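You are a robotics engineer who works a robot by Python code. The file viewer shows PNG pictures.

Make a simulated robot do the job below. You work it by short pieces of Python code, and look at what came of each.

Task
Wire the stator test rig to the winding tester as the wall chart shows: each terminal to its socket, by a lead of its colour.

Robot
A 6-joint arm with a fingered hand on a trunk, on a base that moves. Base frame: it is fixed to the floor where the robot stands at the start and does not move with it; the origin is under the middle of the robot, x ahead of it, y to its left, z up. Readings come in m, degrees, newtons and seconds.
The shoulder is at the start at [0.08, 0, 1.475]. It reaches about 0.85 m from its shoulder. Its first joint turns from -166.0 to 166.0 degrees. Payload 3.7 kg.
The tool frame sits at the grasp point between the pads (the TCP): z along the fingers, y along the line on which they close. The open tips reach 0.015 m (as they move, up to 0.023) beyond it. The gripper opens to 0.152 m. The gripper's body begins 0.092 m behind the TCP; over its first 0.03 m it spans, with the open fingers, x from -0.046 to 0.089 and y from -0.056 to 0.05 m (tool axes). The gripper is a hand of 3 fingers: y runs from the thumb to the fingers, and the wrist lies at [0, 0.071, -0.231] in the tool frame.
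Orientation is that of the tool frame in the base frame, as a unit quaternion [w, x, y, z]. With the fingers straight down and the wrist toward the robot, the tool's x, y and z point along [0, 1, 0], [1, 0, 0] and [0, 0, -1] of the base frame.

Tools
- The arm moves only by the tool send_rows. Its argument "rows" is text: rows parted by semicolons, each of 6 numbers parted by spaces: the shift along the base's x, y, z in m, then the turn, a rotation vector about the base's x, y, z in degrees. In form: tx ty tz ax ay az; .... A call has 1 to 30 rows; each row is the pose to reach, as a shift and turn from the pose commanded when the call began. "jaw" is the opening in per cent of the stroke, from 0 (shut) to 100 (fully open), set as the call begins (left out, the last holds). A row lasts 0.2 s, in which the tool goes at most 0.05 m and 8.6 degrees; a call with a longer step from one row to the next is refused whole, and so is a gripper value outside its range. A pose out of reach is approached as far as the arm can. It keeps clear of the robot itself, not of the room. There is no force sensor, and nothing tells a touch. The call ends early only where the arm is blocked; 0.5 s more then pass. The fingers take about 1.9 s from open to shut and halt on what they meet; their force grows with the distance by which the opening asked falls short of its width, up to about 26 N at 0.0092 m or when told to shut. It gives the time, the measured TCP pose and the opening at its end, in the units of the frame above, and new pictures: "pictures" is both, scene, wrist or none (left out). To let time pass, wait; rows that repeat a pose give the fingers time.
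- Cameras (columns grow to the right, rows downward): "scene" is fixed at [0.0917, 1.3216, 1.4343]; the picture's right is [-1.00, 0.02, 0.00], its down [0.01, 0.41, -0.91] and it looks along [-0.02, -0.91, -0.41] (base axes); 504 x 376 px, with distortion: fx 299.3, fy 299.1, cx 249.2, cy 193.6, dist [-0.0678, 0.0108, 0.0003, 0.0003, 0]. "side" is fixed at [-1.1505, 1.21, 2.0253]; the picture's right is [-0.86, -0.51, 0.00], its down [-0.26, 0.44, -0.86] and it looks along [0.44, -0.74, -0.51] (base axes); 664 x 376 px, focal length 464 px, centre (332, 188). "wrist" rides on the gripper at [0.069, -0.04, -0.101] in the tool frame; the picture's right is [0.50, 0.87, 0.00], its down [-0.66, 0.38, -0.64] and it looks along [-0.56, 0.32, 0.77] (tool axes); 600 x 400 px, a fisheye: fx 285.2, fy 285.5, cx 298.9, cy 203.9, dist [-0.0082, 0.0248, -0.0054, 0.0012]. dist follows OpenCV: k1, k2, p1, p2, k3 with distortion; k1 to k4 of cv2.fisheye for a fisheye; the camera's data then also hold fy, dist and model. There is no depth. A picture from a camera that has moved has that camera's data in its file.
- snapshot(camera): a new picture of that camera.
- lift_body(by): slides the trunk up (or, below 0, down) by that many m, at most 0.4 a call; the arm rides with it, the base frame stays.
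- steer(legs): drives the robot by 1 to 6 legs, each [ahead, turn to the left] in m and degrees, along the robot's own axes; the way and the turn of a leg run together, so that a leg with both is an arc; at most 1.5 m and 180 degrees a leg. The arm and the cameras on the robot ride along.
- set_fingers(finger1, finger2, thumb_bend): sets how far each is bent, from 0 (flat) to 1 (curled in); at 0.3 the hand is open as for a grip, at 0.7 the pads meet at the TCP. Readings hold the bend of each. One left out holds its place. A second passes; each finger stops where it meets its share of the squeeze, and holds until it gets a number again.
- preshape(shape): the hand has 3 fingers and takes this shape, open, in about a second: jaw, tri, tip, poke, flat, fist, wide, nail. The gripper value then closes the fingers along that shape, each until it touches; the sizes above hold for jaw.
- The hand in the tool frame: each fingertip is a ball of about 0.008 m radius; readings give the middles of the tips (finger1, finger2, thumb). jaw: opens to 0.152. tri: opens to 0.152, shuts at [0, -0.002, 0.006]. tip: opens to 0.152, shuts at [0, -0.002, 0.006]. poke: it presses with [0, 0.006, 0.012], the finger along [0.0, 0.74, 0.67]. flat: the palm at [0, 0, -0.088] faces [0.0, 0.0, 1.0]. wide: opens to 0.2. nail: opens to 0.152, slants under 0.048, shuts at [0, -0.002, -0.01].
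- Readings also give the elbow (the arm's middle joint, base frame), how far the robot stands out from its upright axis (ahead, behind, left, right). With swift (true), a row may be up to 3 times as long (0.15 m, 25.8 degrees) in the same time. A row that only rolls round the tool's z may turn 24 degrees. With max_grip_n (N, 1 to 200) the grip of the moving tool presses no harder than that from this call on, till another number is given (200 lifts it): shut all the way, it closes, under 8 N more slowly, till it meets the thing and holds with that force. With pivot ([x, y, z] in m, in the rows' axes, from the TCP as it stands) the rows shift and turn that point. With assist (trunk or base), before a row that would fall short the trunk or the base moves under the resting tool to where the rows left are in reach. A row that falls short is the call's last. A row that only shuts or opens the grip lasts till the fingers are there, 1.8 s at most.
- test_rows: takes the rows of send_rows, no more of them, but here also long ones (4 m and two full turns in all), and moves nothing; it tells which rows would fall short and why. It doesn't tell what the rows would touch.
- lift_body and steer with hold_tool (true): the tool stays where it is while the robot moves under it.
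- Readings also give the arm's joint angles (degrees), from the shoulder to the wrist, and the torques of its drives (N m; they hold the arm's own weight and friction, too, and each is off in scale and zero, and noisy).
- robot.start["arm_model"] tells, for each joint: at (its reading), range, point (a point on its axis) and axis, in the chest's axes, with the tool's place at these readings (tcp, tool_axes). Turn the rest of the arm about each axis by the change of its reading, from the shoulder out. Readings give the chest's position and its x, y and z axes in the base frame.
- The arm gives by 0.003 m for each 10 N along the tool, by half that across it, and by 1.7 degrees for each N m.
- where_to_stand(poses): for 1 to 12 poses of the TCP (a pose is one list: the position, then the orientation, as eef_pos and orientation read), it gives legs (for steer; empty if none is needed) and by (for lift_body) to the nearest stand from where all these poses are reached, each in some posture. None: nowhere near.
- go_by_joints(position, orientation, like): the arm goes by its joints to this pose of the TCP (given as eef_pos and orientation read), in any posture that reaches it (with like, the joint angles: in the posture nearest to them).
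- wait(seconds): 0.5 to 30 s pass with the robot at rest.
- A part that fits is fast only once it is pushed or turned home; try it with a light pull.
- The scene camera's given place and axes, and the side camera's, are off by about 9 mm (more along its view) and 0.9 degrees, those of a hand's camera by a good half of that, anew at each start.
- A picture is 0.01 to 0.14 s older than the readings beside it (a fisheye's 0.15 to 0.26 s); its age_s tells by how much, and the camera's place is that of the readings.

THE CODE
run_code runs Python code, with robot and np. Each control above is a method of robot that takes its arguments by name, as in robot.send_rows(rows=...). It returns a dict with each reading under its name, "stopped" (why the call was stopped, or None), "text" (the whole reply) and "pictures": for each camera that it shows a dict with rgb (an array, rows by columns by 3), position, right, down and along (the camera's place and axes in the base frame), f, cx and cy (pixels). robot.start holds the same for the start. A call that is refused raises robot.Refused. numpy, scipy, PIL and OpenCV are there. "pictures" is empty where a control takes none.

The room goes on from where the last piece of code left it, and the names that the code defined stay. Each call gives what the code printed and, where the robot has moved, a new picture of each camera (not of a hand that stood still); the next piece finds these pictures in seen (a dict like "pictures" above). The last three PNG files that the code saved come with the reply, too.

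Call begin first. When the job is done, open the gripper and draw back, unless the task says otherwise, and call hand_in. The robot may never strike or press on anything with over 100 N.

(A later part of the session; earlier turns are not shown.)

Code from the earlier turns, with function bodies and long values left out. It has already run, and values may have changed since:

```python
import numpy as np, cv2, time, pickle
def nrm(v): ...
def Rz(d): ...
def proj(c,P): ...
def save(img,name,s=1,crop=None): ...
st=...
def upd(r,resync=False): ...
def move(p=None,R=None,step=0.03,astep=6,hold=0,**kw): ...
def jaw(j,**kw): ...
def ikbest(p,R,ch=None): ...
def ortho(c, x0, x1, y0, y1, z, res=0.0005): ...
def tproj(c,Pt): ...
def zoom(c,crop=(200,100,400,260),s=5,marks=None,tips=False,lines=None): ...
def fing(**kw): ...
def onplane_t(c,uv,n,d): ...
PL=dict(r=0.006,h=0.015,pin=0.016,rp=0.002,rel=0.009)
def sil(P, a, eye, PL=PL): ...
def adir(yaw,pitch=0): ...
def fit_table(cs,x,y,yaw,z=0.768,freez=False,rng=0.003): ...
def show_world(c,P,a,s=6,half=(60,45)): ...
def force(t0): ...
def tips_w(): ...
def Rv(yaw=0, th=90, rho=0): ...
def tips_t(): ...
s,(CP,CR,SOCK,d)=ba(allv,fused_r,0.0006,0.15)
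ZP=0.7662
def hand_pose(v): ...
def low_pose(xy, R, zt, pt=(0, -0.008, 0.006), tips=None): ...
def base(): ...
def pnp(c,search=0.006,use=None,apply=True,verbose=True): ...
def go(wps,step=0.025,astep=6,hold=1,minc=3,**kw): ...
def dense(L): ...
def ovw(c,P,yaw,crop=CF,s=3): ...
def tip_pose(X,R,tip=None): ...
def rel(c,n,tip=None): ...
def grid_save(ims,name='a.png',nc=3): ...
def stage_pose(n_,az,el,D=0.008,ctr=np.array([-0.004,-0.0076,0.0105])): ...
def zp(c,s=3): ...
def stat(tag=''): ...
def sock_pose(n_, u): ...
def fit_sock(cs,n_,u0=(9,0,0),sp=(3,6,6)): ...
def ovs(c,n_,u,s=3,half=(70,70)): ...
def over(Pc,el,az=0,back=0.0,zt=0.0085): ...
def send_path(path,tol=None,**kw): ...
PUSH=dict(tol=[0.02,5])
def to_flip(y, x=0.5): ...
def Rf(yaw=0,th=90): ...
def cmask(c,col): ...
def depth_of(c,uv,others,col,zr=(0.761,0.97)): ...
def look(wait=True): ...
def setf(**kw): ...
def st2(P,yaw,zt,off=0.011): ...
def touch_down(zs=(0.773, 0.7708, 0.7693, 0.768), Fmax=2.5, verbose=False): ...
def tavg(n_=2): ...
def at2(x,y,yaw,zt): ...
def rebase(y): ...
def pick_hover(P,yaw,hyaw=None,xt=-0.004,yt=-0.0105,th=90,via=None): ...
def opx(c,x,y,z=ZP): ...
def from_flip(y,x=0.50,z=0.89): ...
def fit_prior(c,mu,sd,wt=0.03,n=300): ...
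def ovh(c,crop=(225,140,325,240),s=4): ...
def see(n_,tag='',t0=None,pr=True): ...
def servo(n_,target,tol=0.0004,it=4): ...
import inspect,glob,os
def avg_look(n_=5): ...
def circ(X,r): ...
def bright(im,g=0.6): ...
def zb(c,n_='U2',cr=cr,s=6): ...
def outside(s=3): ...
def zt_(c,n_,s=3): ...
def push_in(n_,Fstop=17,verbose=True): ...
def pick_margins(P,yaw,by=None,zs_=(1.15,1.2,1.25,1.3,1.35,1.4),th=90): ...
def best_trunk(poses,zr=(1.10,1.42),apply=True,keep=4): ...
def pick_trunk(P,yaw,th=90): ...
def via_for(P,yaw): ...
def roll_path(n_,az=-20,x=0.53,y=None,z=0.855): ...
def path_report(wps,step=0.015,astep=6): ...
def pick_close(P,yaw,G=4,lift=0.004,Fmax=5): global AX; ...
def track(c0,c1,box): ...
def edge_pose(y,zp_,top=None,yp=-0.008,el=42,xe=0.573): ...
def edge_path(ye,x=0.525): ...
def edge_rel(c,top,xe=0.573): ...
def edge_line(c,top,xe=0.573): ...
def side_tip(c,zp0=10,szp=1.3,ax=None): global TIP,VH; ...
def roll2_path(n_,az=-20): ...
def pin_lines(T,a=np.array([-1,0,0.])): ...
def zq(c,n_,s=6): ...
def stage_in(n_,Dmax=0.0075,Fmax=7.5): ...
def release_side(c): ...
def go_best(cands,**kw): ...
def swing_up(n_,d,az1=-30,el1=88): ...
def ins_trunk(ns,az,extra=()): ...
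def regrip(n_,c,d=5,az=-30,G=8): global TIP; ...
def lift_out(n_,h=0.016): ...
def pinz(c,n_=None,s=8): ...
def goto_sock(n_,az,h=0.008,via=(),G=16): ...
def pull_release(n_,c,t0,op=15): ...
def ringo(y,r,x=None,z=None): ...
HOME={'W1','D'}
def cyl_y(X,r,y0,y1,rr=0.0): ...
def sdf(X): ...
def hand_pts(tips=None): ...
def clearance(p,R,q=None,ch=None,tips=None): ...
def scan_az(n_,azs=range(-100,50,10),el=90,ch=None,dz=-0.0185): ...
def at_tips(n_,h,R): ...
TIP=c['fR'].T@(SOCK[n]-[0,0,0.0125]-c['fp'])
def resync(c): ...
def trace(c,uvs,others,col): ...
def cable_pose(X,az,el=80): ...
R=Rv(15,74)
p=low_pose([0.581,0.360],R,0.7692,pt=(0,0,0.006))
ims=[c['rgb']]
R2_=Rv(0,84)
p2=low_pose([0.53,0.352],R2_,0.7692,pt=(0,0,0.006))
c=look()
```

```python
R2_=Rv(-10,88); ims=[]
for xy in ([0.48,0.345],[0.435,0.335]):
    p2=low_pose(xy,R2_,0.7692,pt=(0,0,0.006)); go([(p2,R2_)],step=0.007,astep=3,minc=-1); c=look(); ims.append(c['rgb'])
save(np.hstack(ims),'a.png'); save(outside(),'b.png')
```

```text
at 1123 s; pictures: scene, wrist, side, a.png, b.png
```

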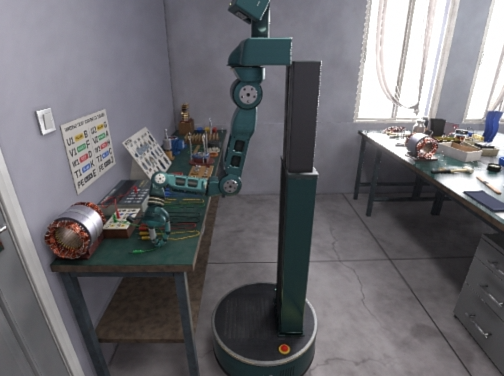

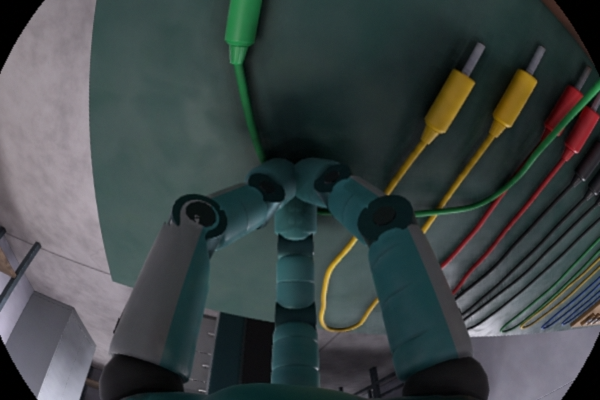

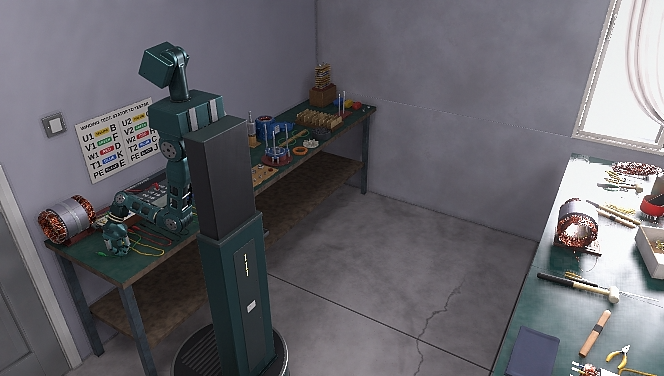

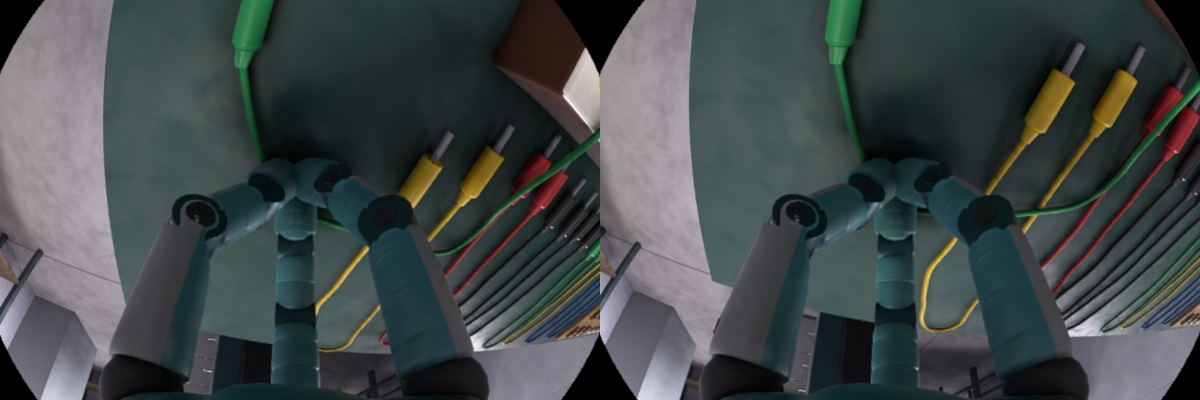

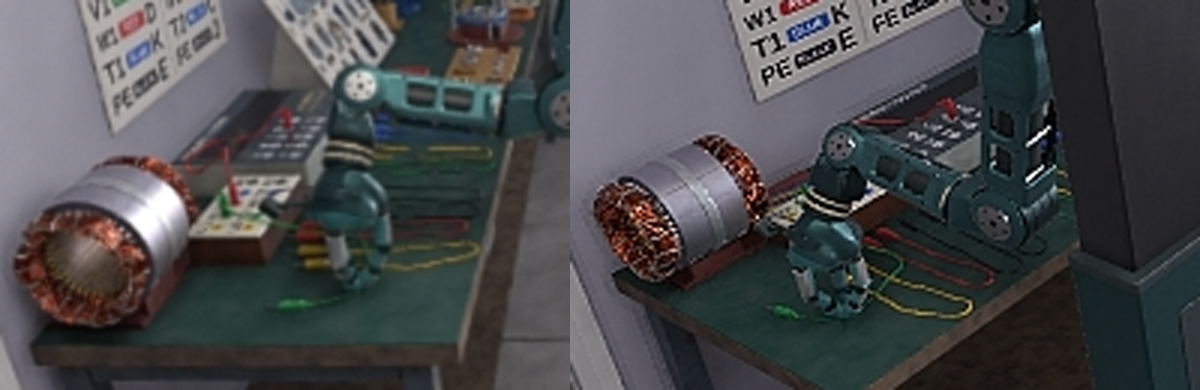

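```python
move(st.p+[0.008,0,0.004],step=0.004); go([(st.p+[0.005,0,0.03],None),([0.50,0.345,0.85],Rv(0,65))],step=0.015,astep=6); c=look(); pnp(c)
save(ortho(c,0.40,0.58,0.26,0.46,ZP,0.0003),'a.png')
src='''
def find_plug(c,col,x0,x1,y0,y1,near=None,res=0.0005):
    o=ortho(c,x0,x1,y0,y1,ZP,res); m=cmask(dict(rgb=o),col); best=[]
    m=cv2.GaussianBlur(m,(0,0),1); k=int(0.022/res); yy,xx=np.mgrid[-k:k+1,-k:k+1]*res
    for yaw in range(-180,180,6):
        a=adir(yaw); u=-yy*a[0]-xx*a[1]; v=yy*a[1]-xx*a[0]
        ins=(np.abs(u)<0.0135)&(np.abs(v)<0.005); out=((np.abs(u)<0.0135)&(np.abs(v)>0.0072)&(np.abs(v)<0.0095))|((u>0.0165)&(u<0.021)&(np.abs(v)<0.005))
        K=(ins/ins.sum()-0.9*out/out.sum()).astype(np.float32); s=cv2.filter2D(m,-1,K)
        if near is not None:
            I,J=np.mgrid[:s.shape[0],:s.shape[1]]; s=s*(np.hypot(x1-I*res-near[0],y1-J*res-near[1])<near[2])
        i,j=np.unravel_index(np.argmax(s),s.shape); best.append((float(s[i,j]),x1-i*res,y1-j*res,yaw))
    b=max(best); P,yaw,s_=fit_table([c],b[1],b[2],b[3],z=ZP); print('found',P.round(4),'yaw %.1f'%yaw,'scores %.2f %.2f'%(b[0],s_)); return P,yaw
'''
open('/workdir/runs/start0/h51.py','w').write(src); exec(src)
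P,yaw=find_plug(c,'green',0.44,0.60,0.31,0.44); save(show_world(c,P,adir(yaw),s=4),'b.png'); pick_margins(P,yaw,zs_=(1.32,1.35,1.38))
```

```text
pnp n=16 med 0.03 px max 0.1; true-cmd [0.1 0.2 1.3] [-0.03 -0.1   0.03]
found [0.5089 0.3922 0.7662] yaw -51.5 scores 0.24 3.32
1.32 [(-1, [-26.0, 52.0, 25.0, -9.0, -116.0, -14.0], (48.8, 'dist0', 'table')), (-99, None, None)]
1.35 [(-99, None, None), (-99, None, None)]
1.38 [(-99, None, None), (-99, None, None)]
at 1126 s; pictures: scene, wrist, side, a.png, b.png
```

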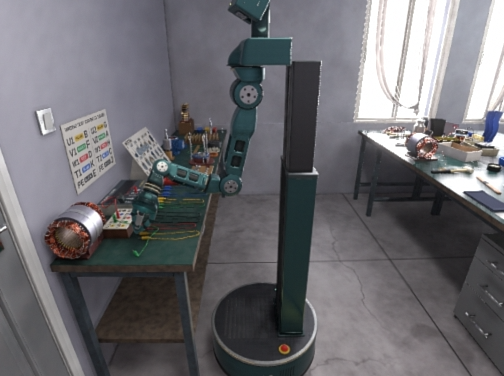

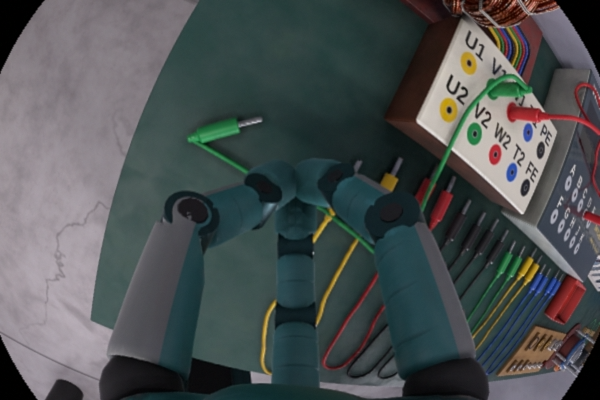

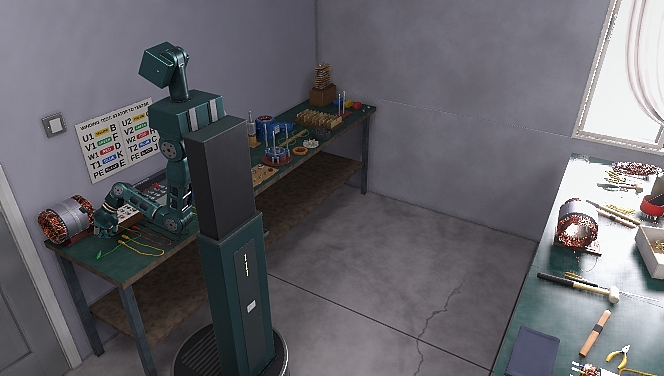

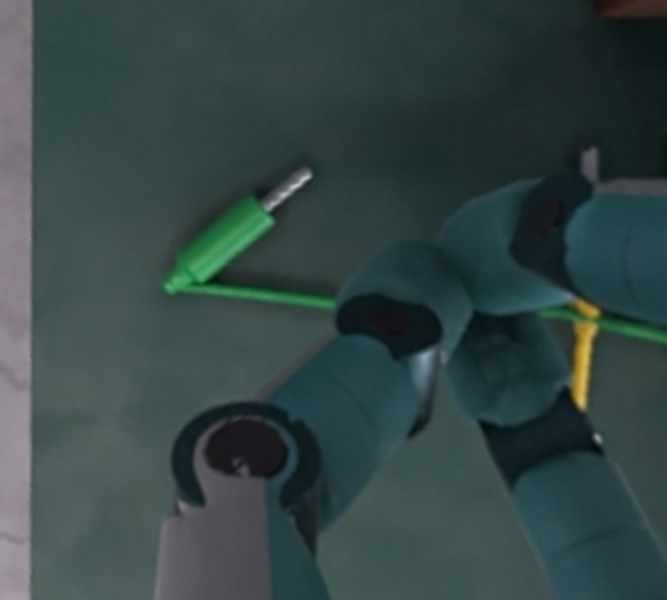

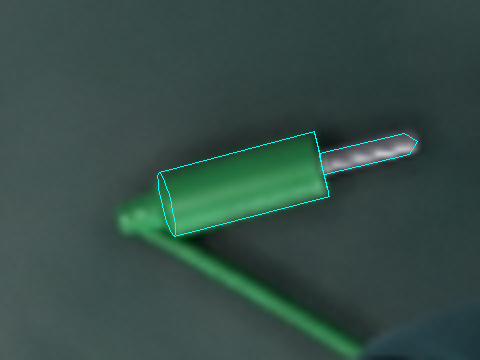

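```python
def nudge(pts,R,z=0.7695,lift=0.03,step=0.005):
    ps=[low_pose(x,R,z,pt=(0,0,0.006)) for x in pts]
    go([(ps[0]+[0,0,lift],R)],step=0.02,astep=6,minc=0); go([(ps[0],R)],step=0.008,minc=-1)
    go([(p,R) for p in ps[1:]],step=step,minc=-1)
    back=nrm(ps[-2]-ps[-1])*0.004; move(st.p+back+[0,0,0.002]); move(st.p+[0,0,lift],step=0.012,hold=1)
J=P-adir(yaw)*0.0235
nudge([J[:2]+0.047*adir(a)[:2] for a in (-78,-65,-50,-35,-22,-12)],Rv(-10,86))
go([([0.47,0.35,0.84],Rv(0,65))],step=0.02); c=look(); pnp(c)
P,yaw=find_plug(c,'green',0.44,0.60,0.33,0.45); save(show_world(c,P,adir(yaw),s=4),'b.png')
for by in (0.221,0.30): pick_margins(P,yaw,by=by,zs_=(1.30,1.33,1.36))
```

```text
pnp n=12 med 0.03 px max 0.1; true-cmd [0.  1.  1.1] [ 0.11 -0.11  0.07]
found [0.5203 0.4173 0.7662] yaw -0.2 scores 0.29 3.21
1.3 [(3, [-32.0, 42.0, 50.0, -36.0, -112.0, -65.0], (48.6, 'dist0', 'table')), (13, [-32.0, 45.0, 36.0, -34.0, -102.0, -58.0], (8.6, 'dist0', 'table'))]
1.33 [(10, [-32.0, 44.0, 40.0, -34.0, -105.0, -60.0], (48.6, 'dist0', 'table')), (-99, None, None)]
1.36 [(18, [-32.0, 50.0, 20.0, -33.0, -94.0, -53.0], (48.6, 'dist0', 'table')), (-99, None, None)]
1.3 [(2, [-24.0, 33.0, 67.0, -40.0, -113.0, -77.0], (48.6, 'dist0', 'table')), (9, [-24.0, 33.0, 58.0, -38.0, -106.0, -71.0], (8.6, 'dist0', 'table'))]
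1.33 [(7, [-24.0, 33.0, 60.0, -38.0, -108.0, -73.0], (48.6, 'dist0', 'table')), (15, [-24.0, 35.0, 48.0, -36.0, -100.0, -66.0], (8.6, 'dist0', 'table'))]
1.36 [(13, [-24.0, 34.0, 52.0, -37.0, -102.0, -68.0], (48.6, 'dist0', 'table')), (23, [-24.0, 38.0, 35.0, -36.0, -92.0, -60.0], (8.6, 'dist0', 'table'))]
at 1138 s; pictures: scene, wrist, side, b.png
```

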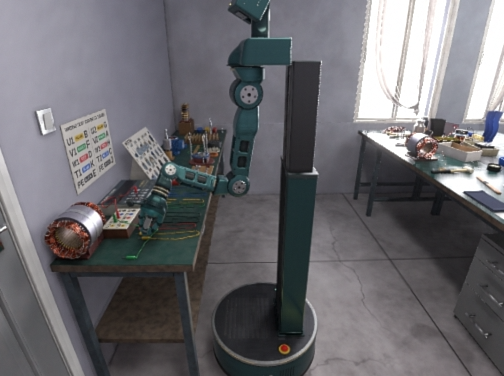

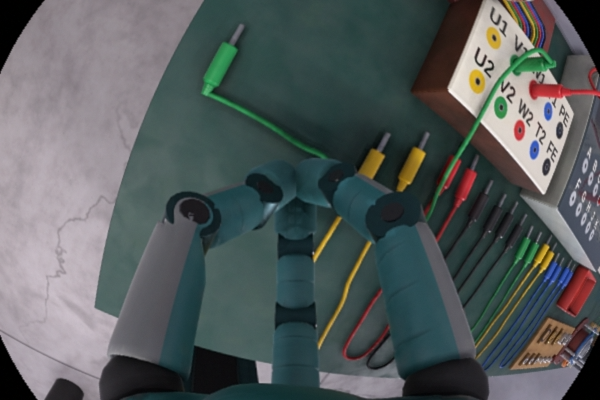

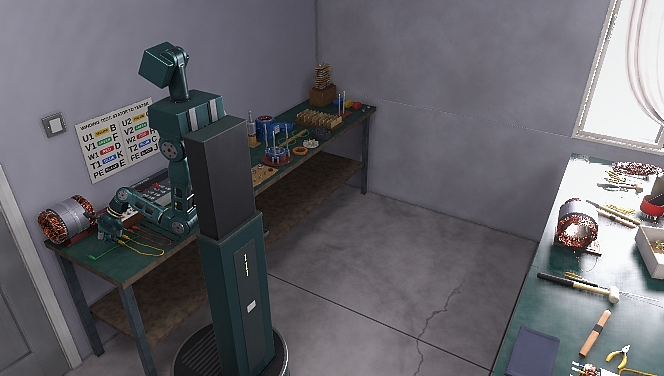

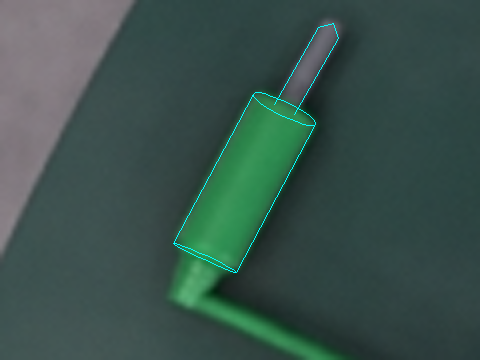

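```python
src='''
def XE(y): return (0.5755,0.81) if y>0.09 else (0.5737,0.82)
def edge_pose(y,zp_,yp=-0.0083,el=42):
    xe,top=XE(y); R=Rv(0,el)@Rz(-90); return np.array([xe,y,top])-R@np.array([AX,yp,zp_+0.006]),R
def edge_rel(c,y):
    xe,top=XE(y); e=c['fR'].T@(np.array([xe,c['fp'][1],top])-c['fp']); return (e[1:]*1000).round(1)
def edge_path(ye,x=0.525):
    p,R=edge_pose(ye,0.020); y=st.p[1]; yw=np.degrees(np.arctan2(-st.R[1,0],-st.R[0,0])); x=min(x,st.p[0]+0.01)
    return [([min(st.p[0],x),y,0.80],Rf(yw*0.6,78)),([x,0.7*y+0.3*ye,0.835],Rf(0,52)),([0.53,0.4*y+0.6*ye,0.845],Rv(0,35)@Rz(-140)),(p+[-0.01,0,0.005],Rv(0,38)@Rz(-100)),(p,R)]
def edge_ov(c,ye,s=3):
    xe,top=XE(ye); E=np.c_[np.full(30,xe),np.linspace(ye-0.07,ye+0.035,30),np.full(30,top)]
    return bright(zoom(c,(200,115,350,265),s,lines=[proj(c,E)]),0.8)
def seat(ye,zf=0.0058):
    p,R=edge_pose(ye,0.0135); move(p,R,step=0.004,hold=1); t0=tavg(1)[0]
    p,R=edge_pose(ye,0.0075); move(p,R,step=0.002,hold=2,**PUSH); c=look(); F=R.T@force(t0); print('edge',edge_rel(c,ye),'Ft',F.round(1),tips_t()); ims=[edge_ov(c,ye)]
    if F[2]>-1.5: print('no contact felt'); return c,ims,False
    p,R=edge_pose(ye,zf); move(p,R,hold=1,**PUSH); fing(thumb_bend=0.630)
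    jaw(0,max_grip_n=12); jaw(0); move(st.p-R[:,2]*0.012,step=0.004,hold=1); c=look(); print(tips_t()); ims.append(edge_ov(c,ye))
    ok=c['tips'][2,1]<-0.0185; print('SEATED' if ok else 'SEAT DOUBTFUL'); return c,ims,ok
def do_pick(P,yaw,hyaw=None,xt=-0.0035,flip=True):
    if flip: jaw(20); to_flip(np.clip(P[1],base()[1]-0.25,base()[1]+0.08))
    hy=yaw if hyaw is None else hyaw
    if pick_trunk(P,hy)<3: raise RuntimeError('no trunk')
    c,P,yaw=pick_hover(P,yaw,hyaw=hyaw,xt=xt,via=via_for(P,hy)); return c,P,yaw
'''
open('/workdir/runs/start0/h52.py','w').write(src); exec(src)
go([([0.49,0.33,0.88],Rv(0,45))],step=0.03,astep=7)
c,P,yaw=do_pick(P,yaw); ims=[ovw(c,P,yaw)]
c,im2,held=pick_close(P,yaw,Fmax=3); ims+=[im2[0],im2[2]]; grid_save(ims)
if held:
    ye=0.261; W_=edge_path(ye); path_report(W_); go(W_,step=0.012,astep=5,minc=2)
    c=look(); print(tips_t(),edge_rel(c,ye)); save(edge_ov(c,ye),'b.png')
```

```text
trunk 1.32 margin 6 (now 1.32: 7)
plug [0.5194 0.4175 0.7662] yaw -0.6 score 3.36 tool [ -2.5 -10.2  23.1]
clearance at table (10.3, 'dist1', 'table')
down at 0.7668 [0.7694 0.7701 0.7701] [-1.9  0.3  5.9]
plug [0.5188 0.4186 0.7662] yaw -0.9 score 3.11 tool [ -3.  -11.3   9.2]
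[[5.9, 3.8, 7.3], [-6.2, 3.6, 7.4], [0.5, -19.7, 5.9]]
[[5.9, 3.8, 7.3], [-6.2, 3.6, 7.4], [0.5, -19.7, 5.9]]
HELD
margins [11, 9, 14, 16, 17, 19, 18, 18, 15] jump 9 (20.8, 'dist0', 'table')
[[5.9, 3.8, 7.3], [-6.2, 3.6, 7.4], [0.5, -19.7, 5.9]] [-8.6 26.4]
at 1172 s; pictures: scene, wrist, side, a.png, b.png
```

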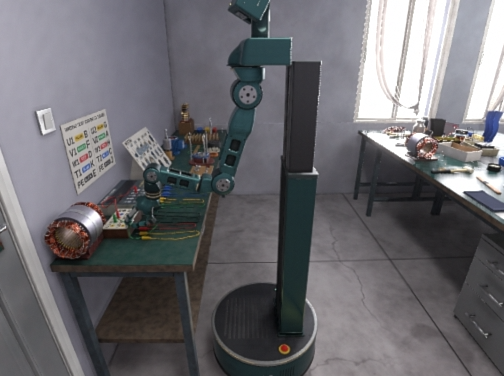

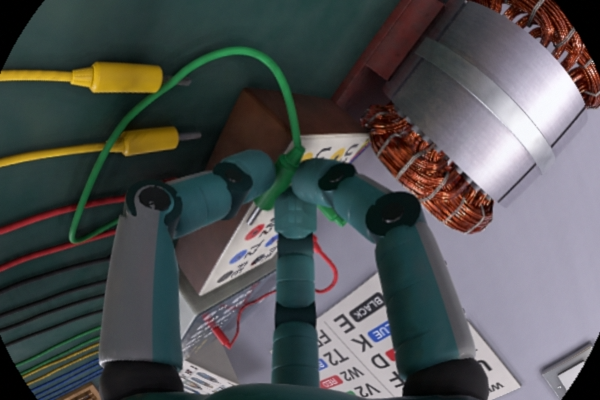

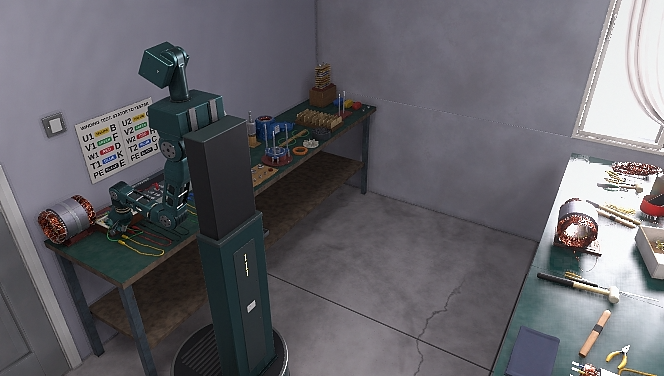

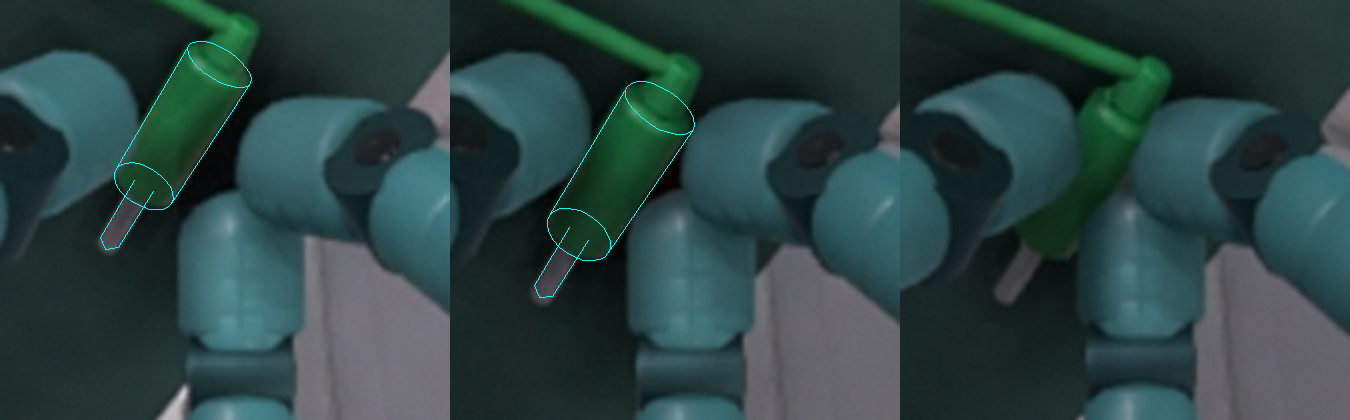

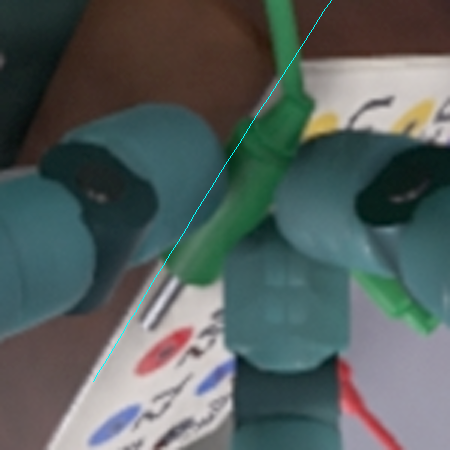

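```python
a1=outside(4)
move(st.p-st.R[:,2]*0.015+[0,-0.03,0.005],step=0.006,hold=1); c=look(); print(tips_t()); save(edge_ov(c,0.23),'a.png'); save(np.vstack([a1,outside(4)]),'b.png')
```

```text
[[5.9, 3.8, 7.3], [-6.2, 3.6, 7.4], [0.5, -19.7, 5.9]]
at 1174 s; pictures: scene, wrist, side, a.png, b.png
```

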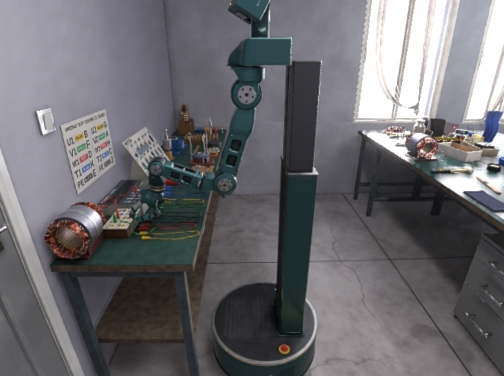

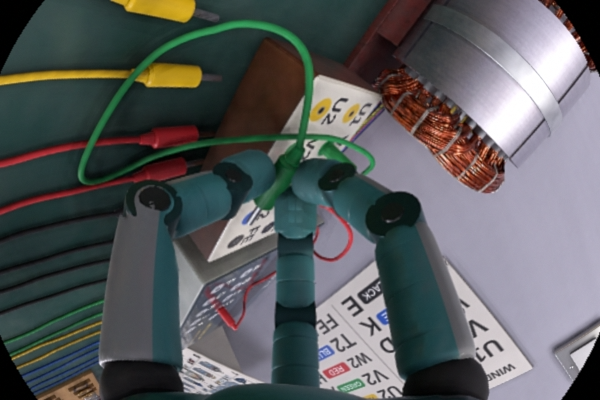

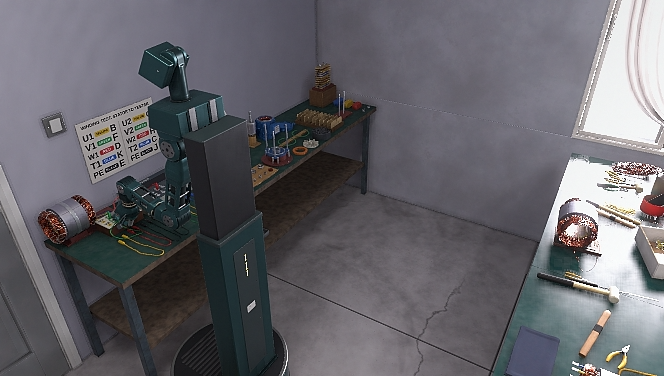

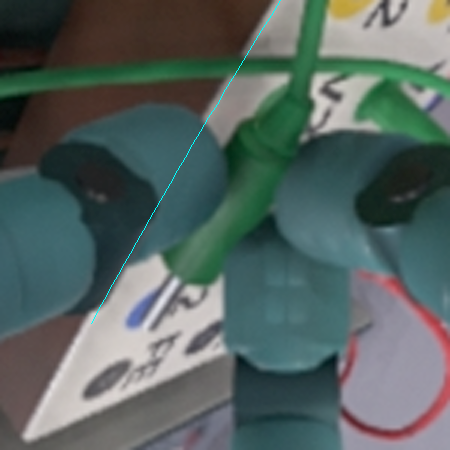

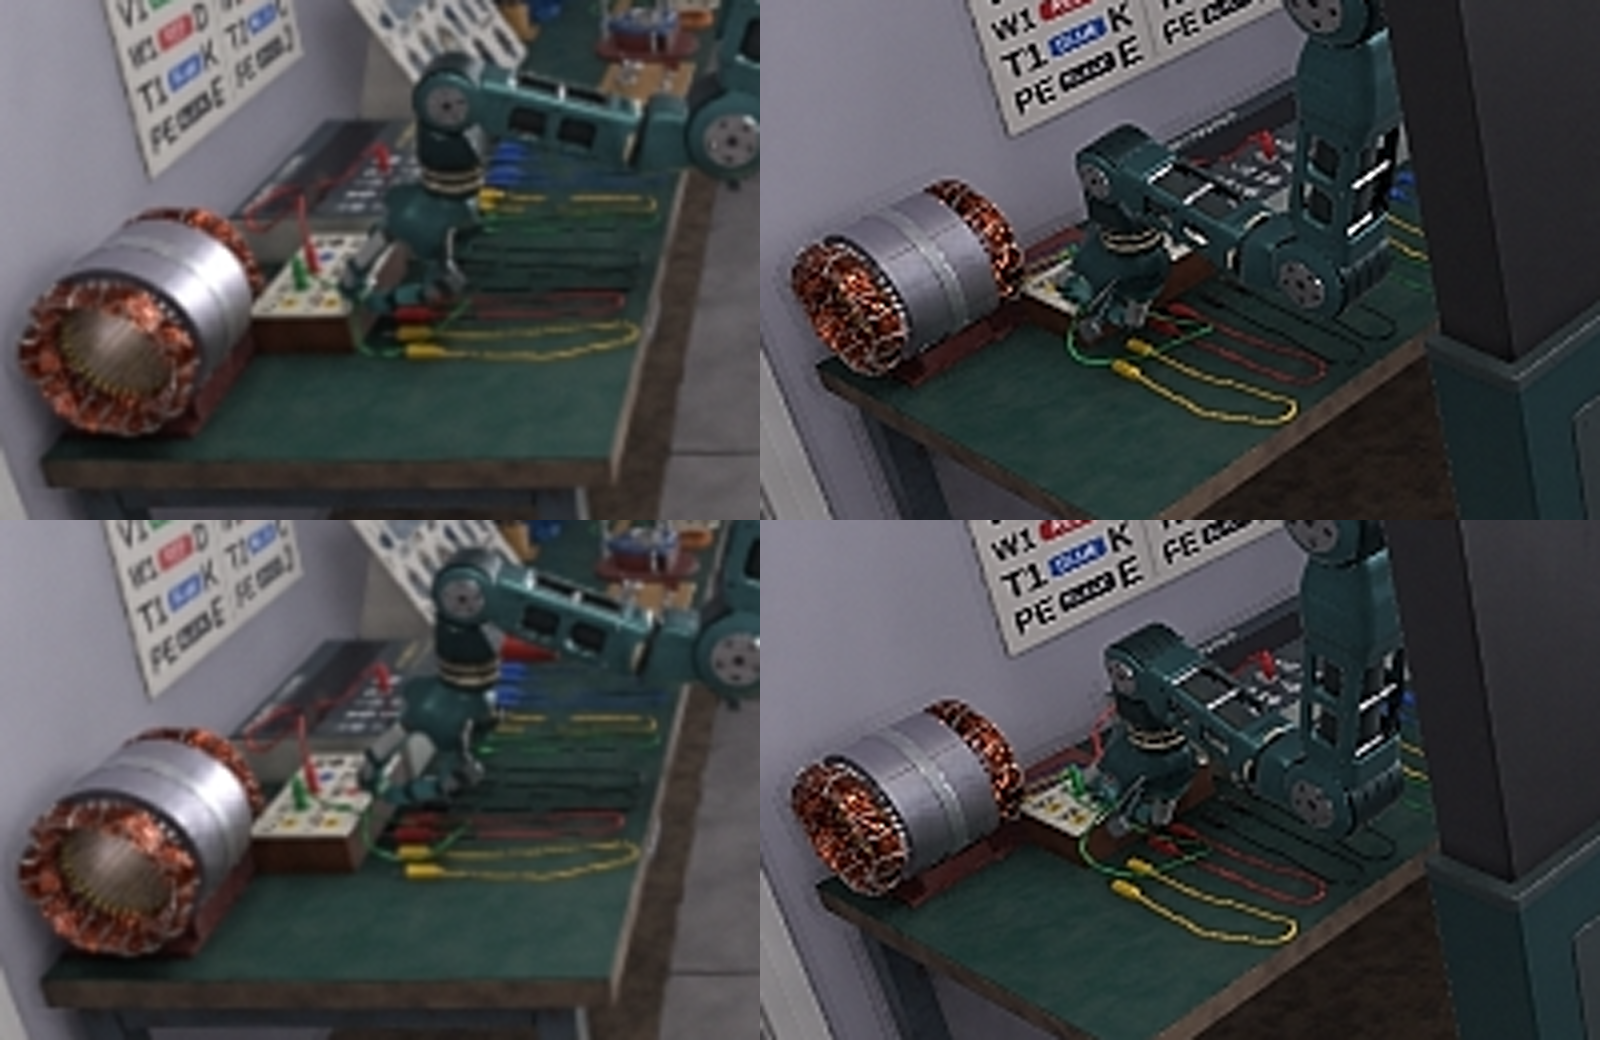

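```python
ye=0.17; p,R=edge_pose(ye,0.030); go([(p,R)],step=0.008); p,R=edge_pose(ye,0.020); move(p,R,step=0.005,hold=1)
c=look(); ims=[edge_ov(c,ye)]
c,im2,ok=seat(ye); ims+=im2; grid_save(ims)
if ok:
    n='F'; W_=roll2_path(n); path_report(W_); go(W_,step=0.015,astep=6,minc=2)
    c=avg_look(3); pnp(c); print(tips_t()); side_tip(c,5.5,1.3); print(rel(c,n)); save(ovh(c,(225,145,325,245)),'b.png')
```

```text
edge [-7.6 16.7] Ft [ 0.3 -0.9 -4.8] [[5.9, 3.8, 7.3], [-6.2, 3.6, 7.4], [0.2, -19.6, 4.8]]
[[5.6, 3.4, 7.5], [-5.2, 2.9, 6.8], [0.7, -19.6, 5.5]]
SEATED
margins [16, 22, 28, 35, 39, 43, 49, 58] jump 8 (24.6, 'kn1', 'table')
pnp n=11 med 0.08 px max 0.2; true-cmd [-1.1  0.7  0.2] [-0.11 -0.12 -0.28]
[[5.6, 3.4, 7.5], [-5.2, 2.9, 6.8], [0.7, -19.6, 5.5]]
VH [ -3.2  -8.    5.3 -89.2  -2.1] score 2.23 TIP [-35.3  -9.2   5.7] px [247.2 230.1]
[-62.7  23.8 -22.9]
at 1190 s; pictures: scene, wrist, side, a.png, b.png
```

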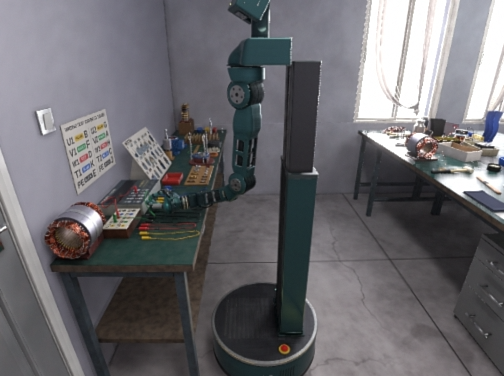

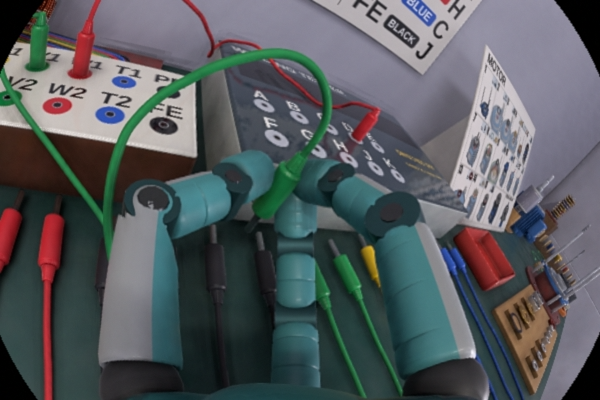

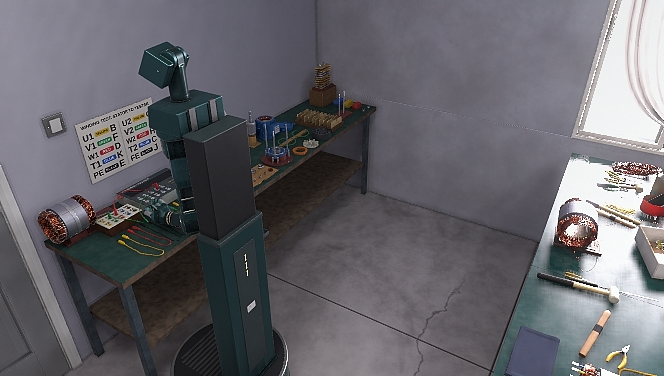

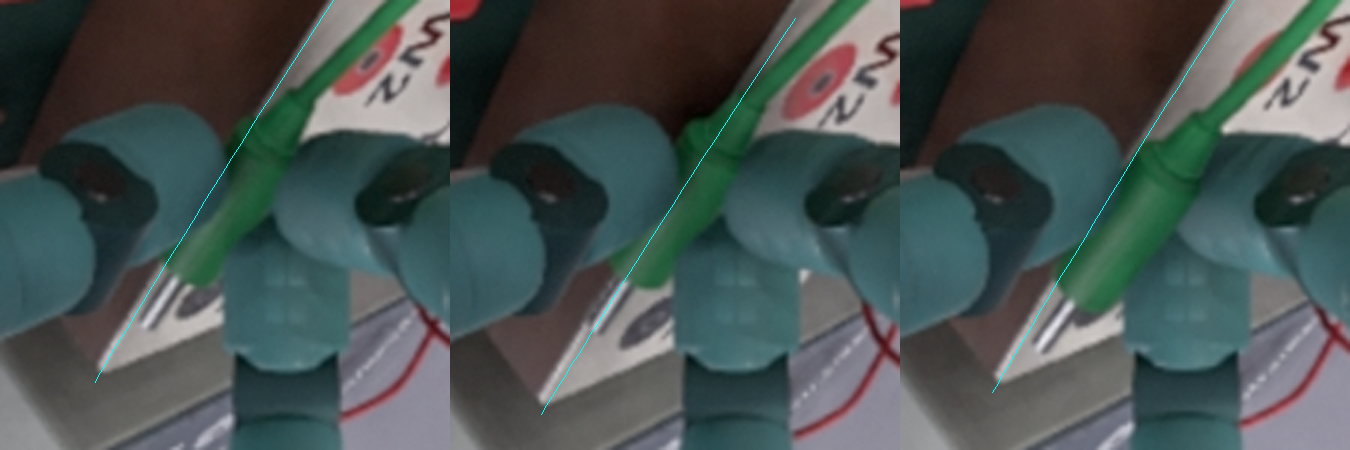

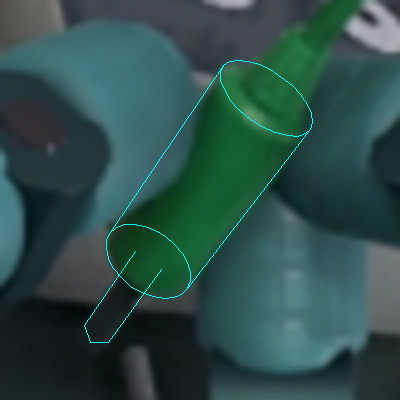

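```python
src='''
PL['pin']=0.0186
_sil=sil if '_sil' not in globals() else _sil
def sil(P,a,eye,PL=PL):
    pts,nn,tag=_sil(P,a,eye,PL); v=nrm(P+a*0.033-eye); s=nrm(np.cross(a,v)); w=np.cross(s,a); w=w if w@v>0 else -w
    w=-w if a@v>0 else w
    w=w if (w-v*(w@v))@(a-v*(a@v))>0 else -w
    for k,e in zip(np.where(tag==4)[0],np.radians([-35,0,35])):
        n=w*np.cos(e)+s*np.sin(e); pts[k]=P+a*(PL['h']+PL['pin']-0.0003)+n*0.0019; nn[k]=nrm(nrm(a-v*(a@v))*np.cos(e)+s*np.sin(e)*0.7)
    return pts,nn,tag
def side_tip(c,zp0=6,szp=1.3,ax=None):
    global TIP,VH
    ax=AX if ax is None else ax
    t=c['tips']*1000; ym=(t[2,1]+(t[0,1]+t[1,1])/2)/2
    VH,s_=fit_prior(c,[ax*1000,ym,zp0,-90,0],[0.7,0.6,szp,2,2])
    P,a=hand_pose(VH); T=P+a*(PL['h']+PL['pin']); TIP=onplane_t(c,tproj(c,T),[1,0,0],0.5*(ax-0.0331)+0.5*T[0])[0]
    print('VH',VH.round(1),'score %.2f'%s_,'TIP',(TIP*1000).round(1),'px',tproj(c,TIP)[0].round(1))
def roll2_path(n_,az=-20):
    Rs=Rv(az,2); y=st.p[1]; ys=SOCK[n_][1]; zs_=SOCK[n_][2]; T=np.array([AX-0.0331,-0.0075,0.0065])
    return [([0.55,y,st.p[2]+0.025],Rv(0,35)@Rz(-85)),([0.55,0.6*y+0.4*ys,zs_+0.058],Rv(0,18)@Rz(-45)),([0.56,0.3*y+0.7*ys,zs_+0.060],Rv(az*0.3,8)),(tip_pose(SOCK[n_]+[-0.0115,0.003,0.007],Rs,T),Rs)]
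def pinq(c,s=9):
    uv=tproj(c,TIP)[0]; x0,y0=int(uv[0]-18),int(uv[1]-24)
    return bright(zoom(c,(x0,y0,x0+40,y0+40),s,lines=pin_lines(TIP,hand_pose(VH)[1])[:1]),0.7)
'''
open('/workdir/runs/start0/h53.py','w').write(src); exec(src)
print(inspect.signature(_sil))
Rs=Rv(-20,2); go([(st.p+[0,0,0.04],None),roll2_path(n)[-1]],step=0.012)
c=avg_look(4); pnp(c); side_tip(c); print(rel(c,n)); grid_save([cv2.resize(ovh(c,(225,145,325,245)),(360,360)),pinq(c)])
```

```text
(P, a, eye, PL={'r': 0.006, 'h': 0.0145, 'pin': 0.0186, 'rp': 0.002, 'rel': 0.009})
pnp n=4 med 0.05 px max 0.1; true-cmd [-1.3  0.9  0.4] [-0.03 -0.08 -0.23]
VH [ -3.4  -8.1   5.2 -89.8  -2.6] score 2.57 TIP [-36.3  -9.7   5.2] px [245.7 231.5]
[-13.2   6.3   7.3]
at 1192 s; pictures: scene, wrist, side, a.png
```

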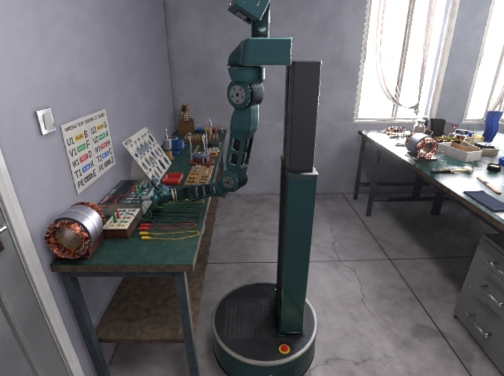

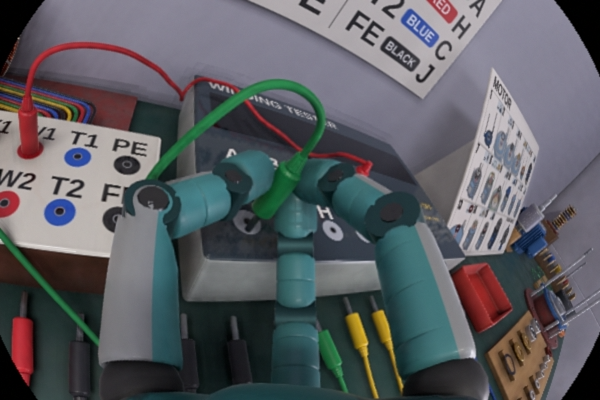

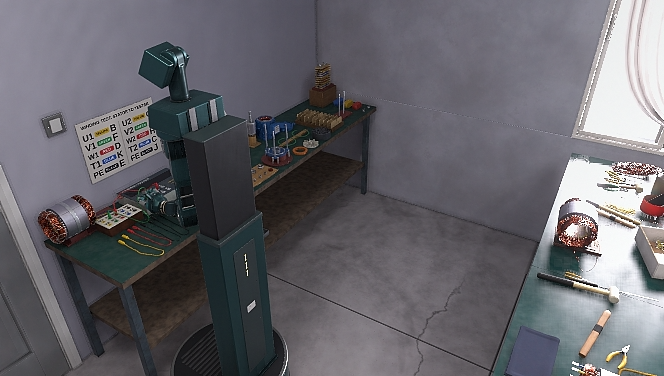

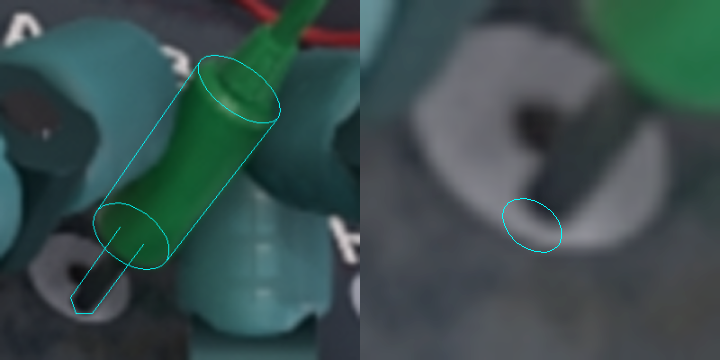

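```python
def set_tip(c,u,v,x=None):
    global TIP
    TIP=onplane_t(c,[[u,v]],[1,0,0],AX-0.0331 if x is None else x)[0]; print('TIP',(TIP*1000).round(1))
set_tip(c,247.8,229.5); ims=[cv2.resize(pinq(c),(300,300))]
c,im2,d=stage_in(n,Dmax=0.0055,Fmax=5.5); grid_save(ims+im2,nc=5)
```

```text
TIP [-36.1  -8.7   7.1]
servo 3 [ 0.7 -0.4  2.4]
dn [-0.4 -0.4  0.3] dev [-0.8  0.3  0.3] F [ 0.2 -0.2  0.3] 
dn [-0.3  0.3 -1. ] dev [-0.9  0.7  1. ] F [ 0.4 -0.7  2.7] 
dn [-0.  -0.  -1.5] dev [-0.7  0.5  2.5] F [-0.7 -0.5  5.7] 
[[5.7, 4.0, 7.7], [-5.2, 2.9, 6.8], [0.7, -19.6, 5.5]] slip (0.0, 0.0, 1.0)
at 1202 s; pictures: scene, wrist, side, a.png
```

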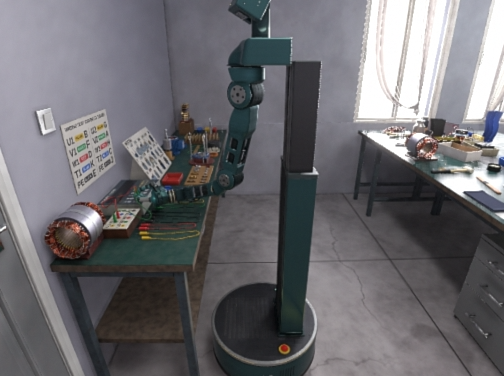

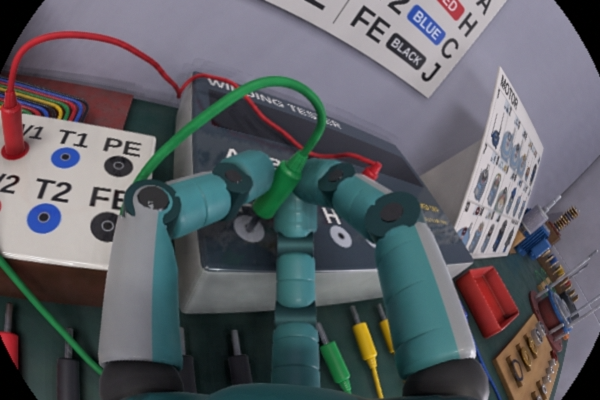

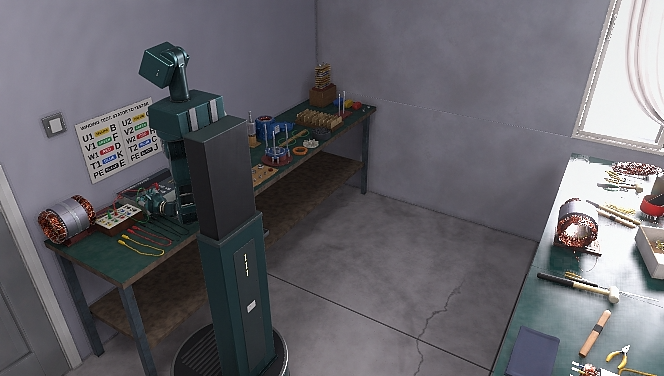

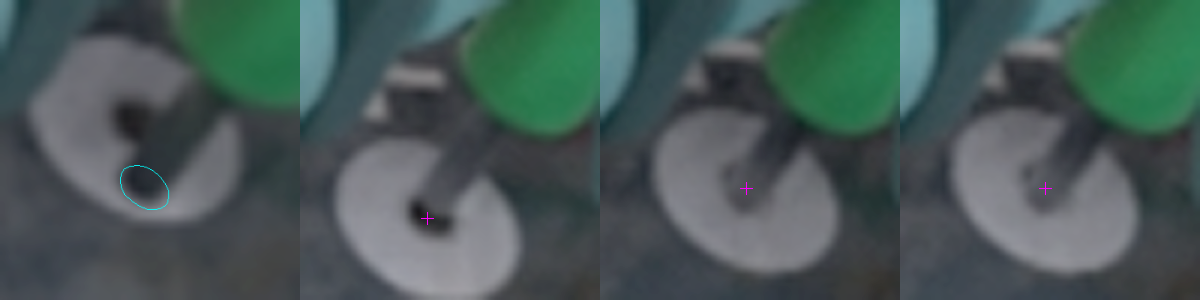

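```python
src='''
def stage_in(n_,Dmax=0.0052,Fmax=5.5,offs=((0,0),(0.9,0),(-0.9,0),(0,0.8),(0,-0.8),(1.7,0),(-1.7,0))):
    global TIP
    T0=TIP.copy(); ims=[]; t0=None
    hr=nrm(np.r_[0,(T0-CP)[1:]]); sd=np.cross([1,0,0],hr)
    for o in offs:
        TIP=T0-(hr*o[0]+sd*o[1])/1000
        c=servo(n_,[0,0,0.0012],tol=0.0003,it=5)
        if t0 is None: t0=tavg(2)[0]
        blocked=False; dz0=(c['fp']-c['cp'])[2]
        for k in range(8):
            r_=rel(c,n_)/1000; g=0.6 if r_[2]>0 else 0
            move(st.p+[-r_[0]*g,-r_[1]*g,-0.0018],hold=1,**PUSH); c,F=see(n_,'dn',t0); d=-rel(c,n_)[2]/1000
            if d<0.0028 and F[2]>2.5 and (c['fp']-c['cp'])[2]-dz0>0.001: blocked=True; break
            if F[2]>Fmax or d>Dmax: break
        ims.append(zq(c,n_))
        if not blocked: print('STAGED',o,'depth %.1f'%(d*1000),tips_t()); return c,ims,d
        move(st.p+[0,0,d+0.001+(c['fp']-c['cp'])[2]-dz0],hold=1,**PUSH)
    raise RuntimeError('not staged')
'''
open('/workdir/runs/start0/h54.py','w').write(src); exec(src)
move(st.p+[0,0,0.005],hold=1,**PUSH); set_tip(c,248.0,229.6,-0.0353)
c,ims,d=stage_in(n); grid_save(ims,nc=5)
```

```text
TIP [-35.3  -8.8   6.3]
servo 1 [-0.2  0.3  1.1]
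dn [-0.2 -0.7 -0.1] dev [-0.4 -0.1  0.6] F [-0.2 -0.2  0.4] 
dn [-0.1 -0.7 -2.4] dev [-0.3 -0.1  0.2] F [ 0.6 -0.1  0.1] 
dn [ 0.  -0.9 -4. ] dev [-0.2 -0.2  0.4] F [-0.2 -0.4  1.2] 
dn [-0.1 -1.  -4.4] dev [-0.3 -0.3  1.7] F [-0.5  0.2  3.7] 
dn [-0.1 -1.  -4.6] dev [-0.3 -0.2  3.4] F [-0.6 -0.9  5.3] 
dn [-0.1 -1.1 -4.9] dev [-0.5 -0.2  4.8] F [-2.6 -1.3  9.1] 
STAGED (0, 0) depth 4.9 [[6.0, 3.8, 7.0], [-5.2, 2.9, 6.8], [0.7, -19.6, 5.5]]
at 1211 s; pictures: scene, wrist, side, a.png
```

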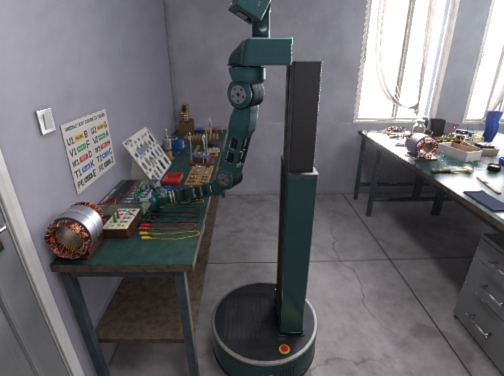

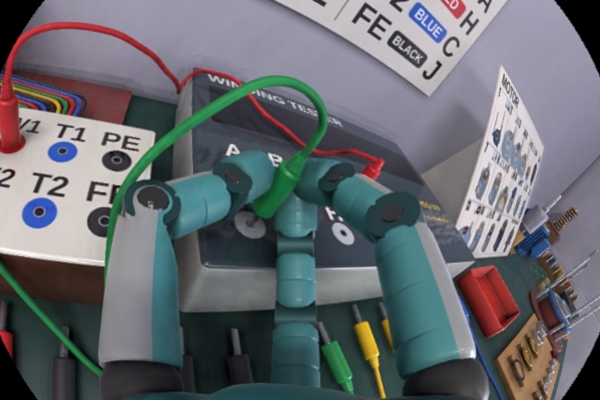

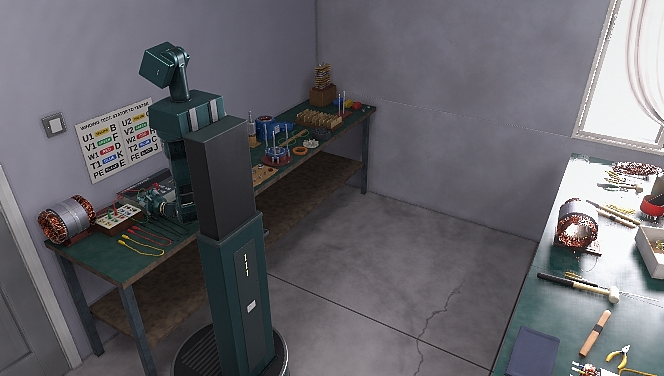

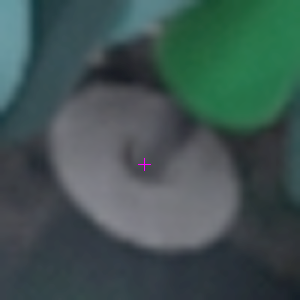

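```python
src='''
def regrip(n_,c,d=5,az=-30,G=9,below=0.0065):
    global TIP
    R=Rv(az,90); p=at_tips(n_,0.0476-d/1000-below,R); dev=c['fp']-c['cp']
    jaw(16,max_grip_n=G); move(p-dev,R,step=0.005,hold=1)
    c=look(); pnp(c,verbose=False); e=p-c['fp']
    if np.abs(e).max()>0.0007: move(st.p+e,hold=1)
    jaw(0,max_grip_n=G); upd(robot.wait(seconds=0.5)); c=look(); pnp(c)
    TIP=c['fR'].T@(SOCK[n_]-[0,0,d/1000]-c['fp']); print('TIP',(TIP*1000).round(1),tproj(c,TIP)[0].round(1),tips_t())
    return c
def push_home(n_,c=None,Fstop=16,t0=None):
    if t0 is None: t0=tavg(2)[0]
    c,F=see(n_,'start',t0); dz0=(c['fp']-c['cp'])[2]; D_=[-rel(c,n_)[2]]; Fs=[0]
    for k in range(18):
        stp=0.004 if (Fs[-1]<6 and D_[-1]<10) else 0.0025
        move(st.p+[0,0,-stp],step=0.002,hold=1,**PUSH); c,F=see(n_,pr=False,t0=t0)
        D_.append(-rel(c,n_)[2]); Fs.append(F[2])
        if F[2]>Fstop+(5 if D_[-1]<17 else 0) or (D_[-1]<9 and F[2]>11): break
    print(' '.join('%.1f:%.0fN'%x for x in zip(D_,Fs)),'lat',rel(c,n_)[:2],tips_t())
    return c,t0,D_[-1],dz0
def let_go(n_,c,dz0=0,op=13,up=0.028):
    move(st.p+[0,0,max(0,(c['fp']-c['cp'])[2]-dz0-0.0005)],step=0.005,hold=1,**PUSH); jaw(op); move(st.p+[0,0,up],step=0.008,hold=1); HOME.add(n_)
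def flush_view(n_,az=-10):
    jaw(45); X=SOCK[n_]
    go_best([[(X+[-0.03,-0.005,0.085],Rv(a,62)),(X+[-0.07,-0.012,0.07],Rv(b,25))] for a,b in ((-30,-10),(-15,0),(-40,-25),(0,10))],step=0.018,astep=6,minc=-2)
    c=avg_look(2); pnp(c); return c,bright(show_world(c,*sock_pose(n_,(18.6,0,0)),s=5,half=(45,45)),0.8)
'''
open('/workdir/runs/start0/h55.py','w').write(src); exec(src)
release_side(c); ins_trunk(['F'],-45)
c,u,ims=swing_up(n,d,az1=-45); grid_save(ims)
```

```text
trunk 1.32 margin 26 (now 1.32: 26)
standing [ 5.2 -1.5  4.2] score 2.52
pnp n=11 med 0.08 px max 0.2; true-cmd [-0.7  0.9  0.6] [-0.29 -0.03 -0.09]
at 1224 s; pictures: scene, wrist, side, a.png
```

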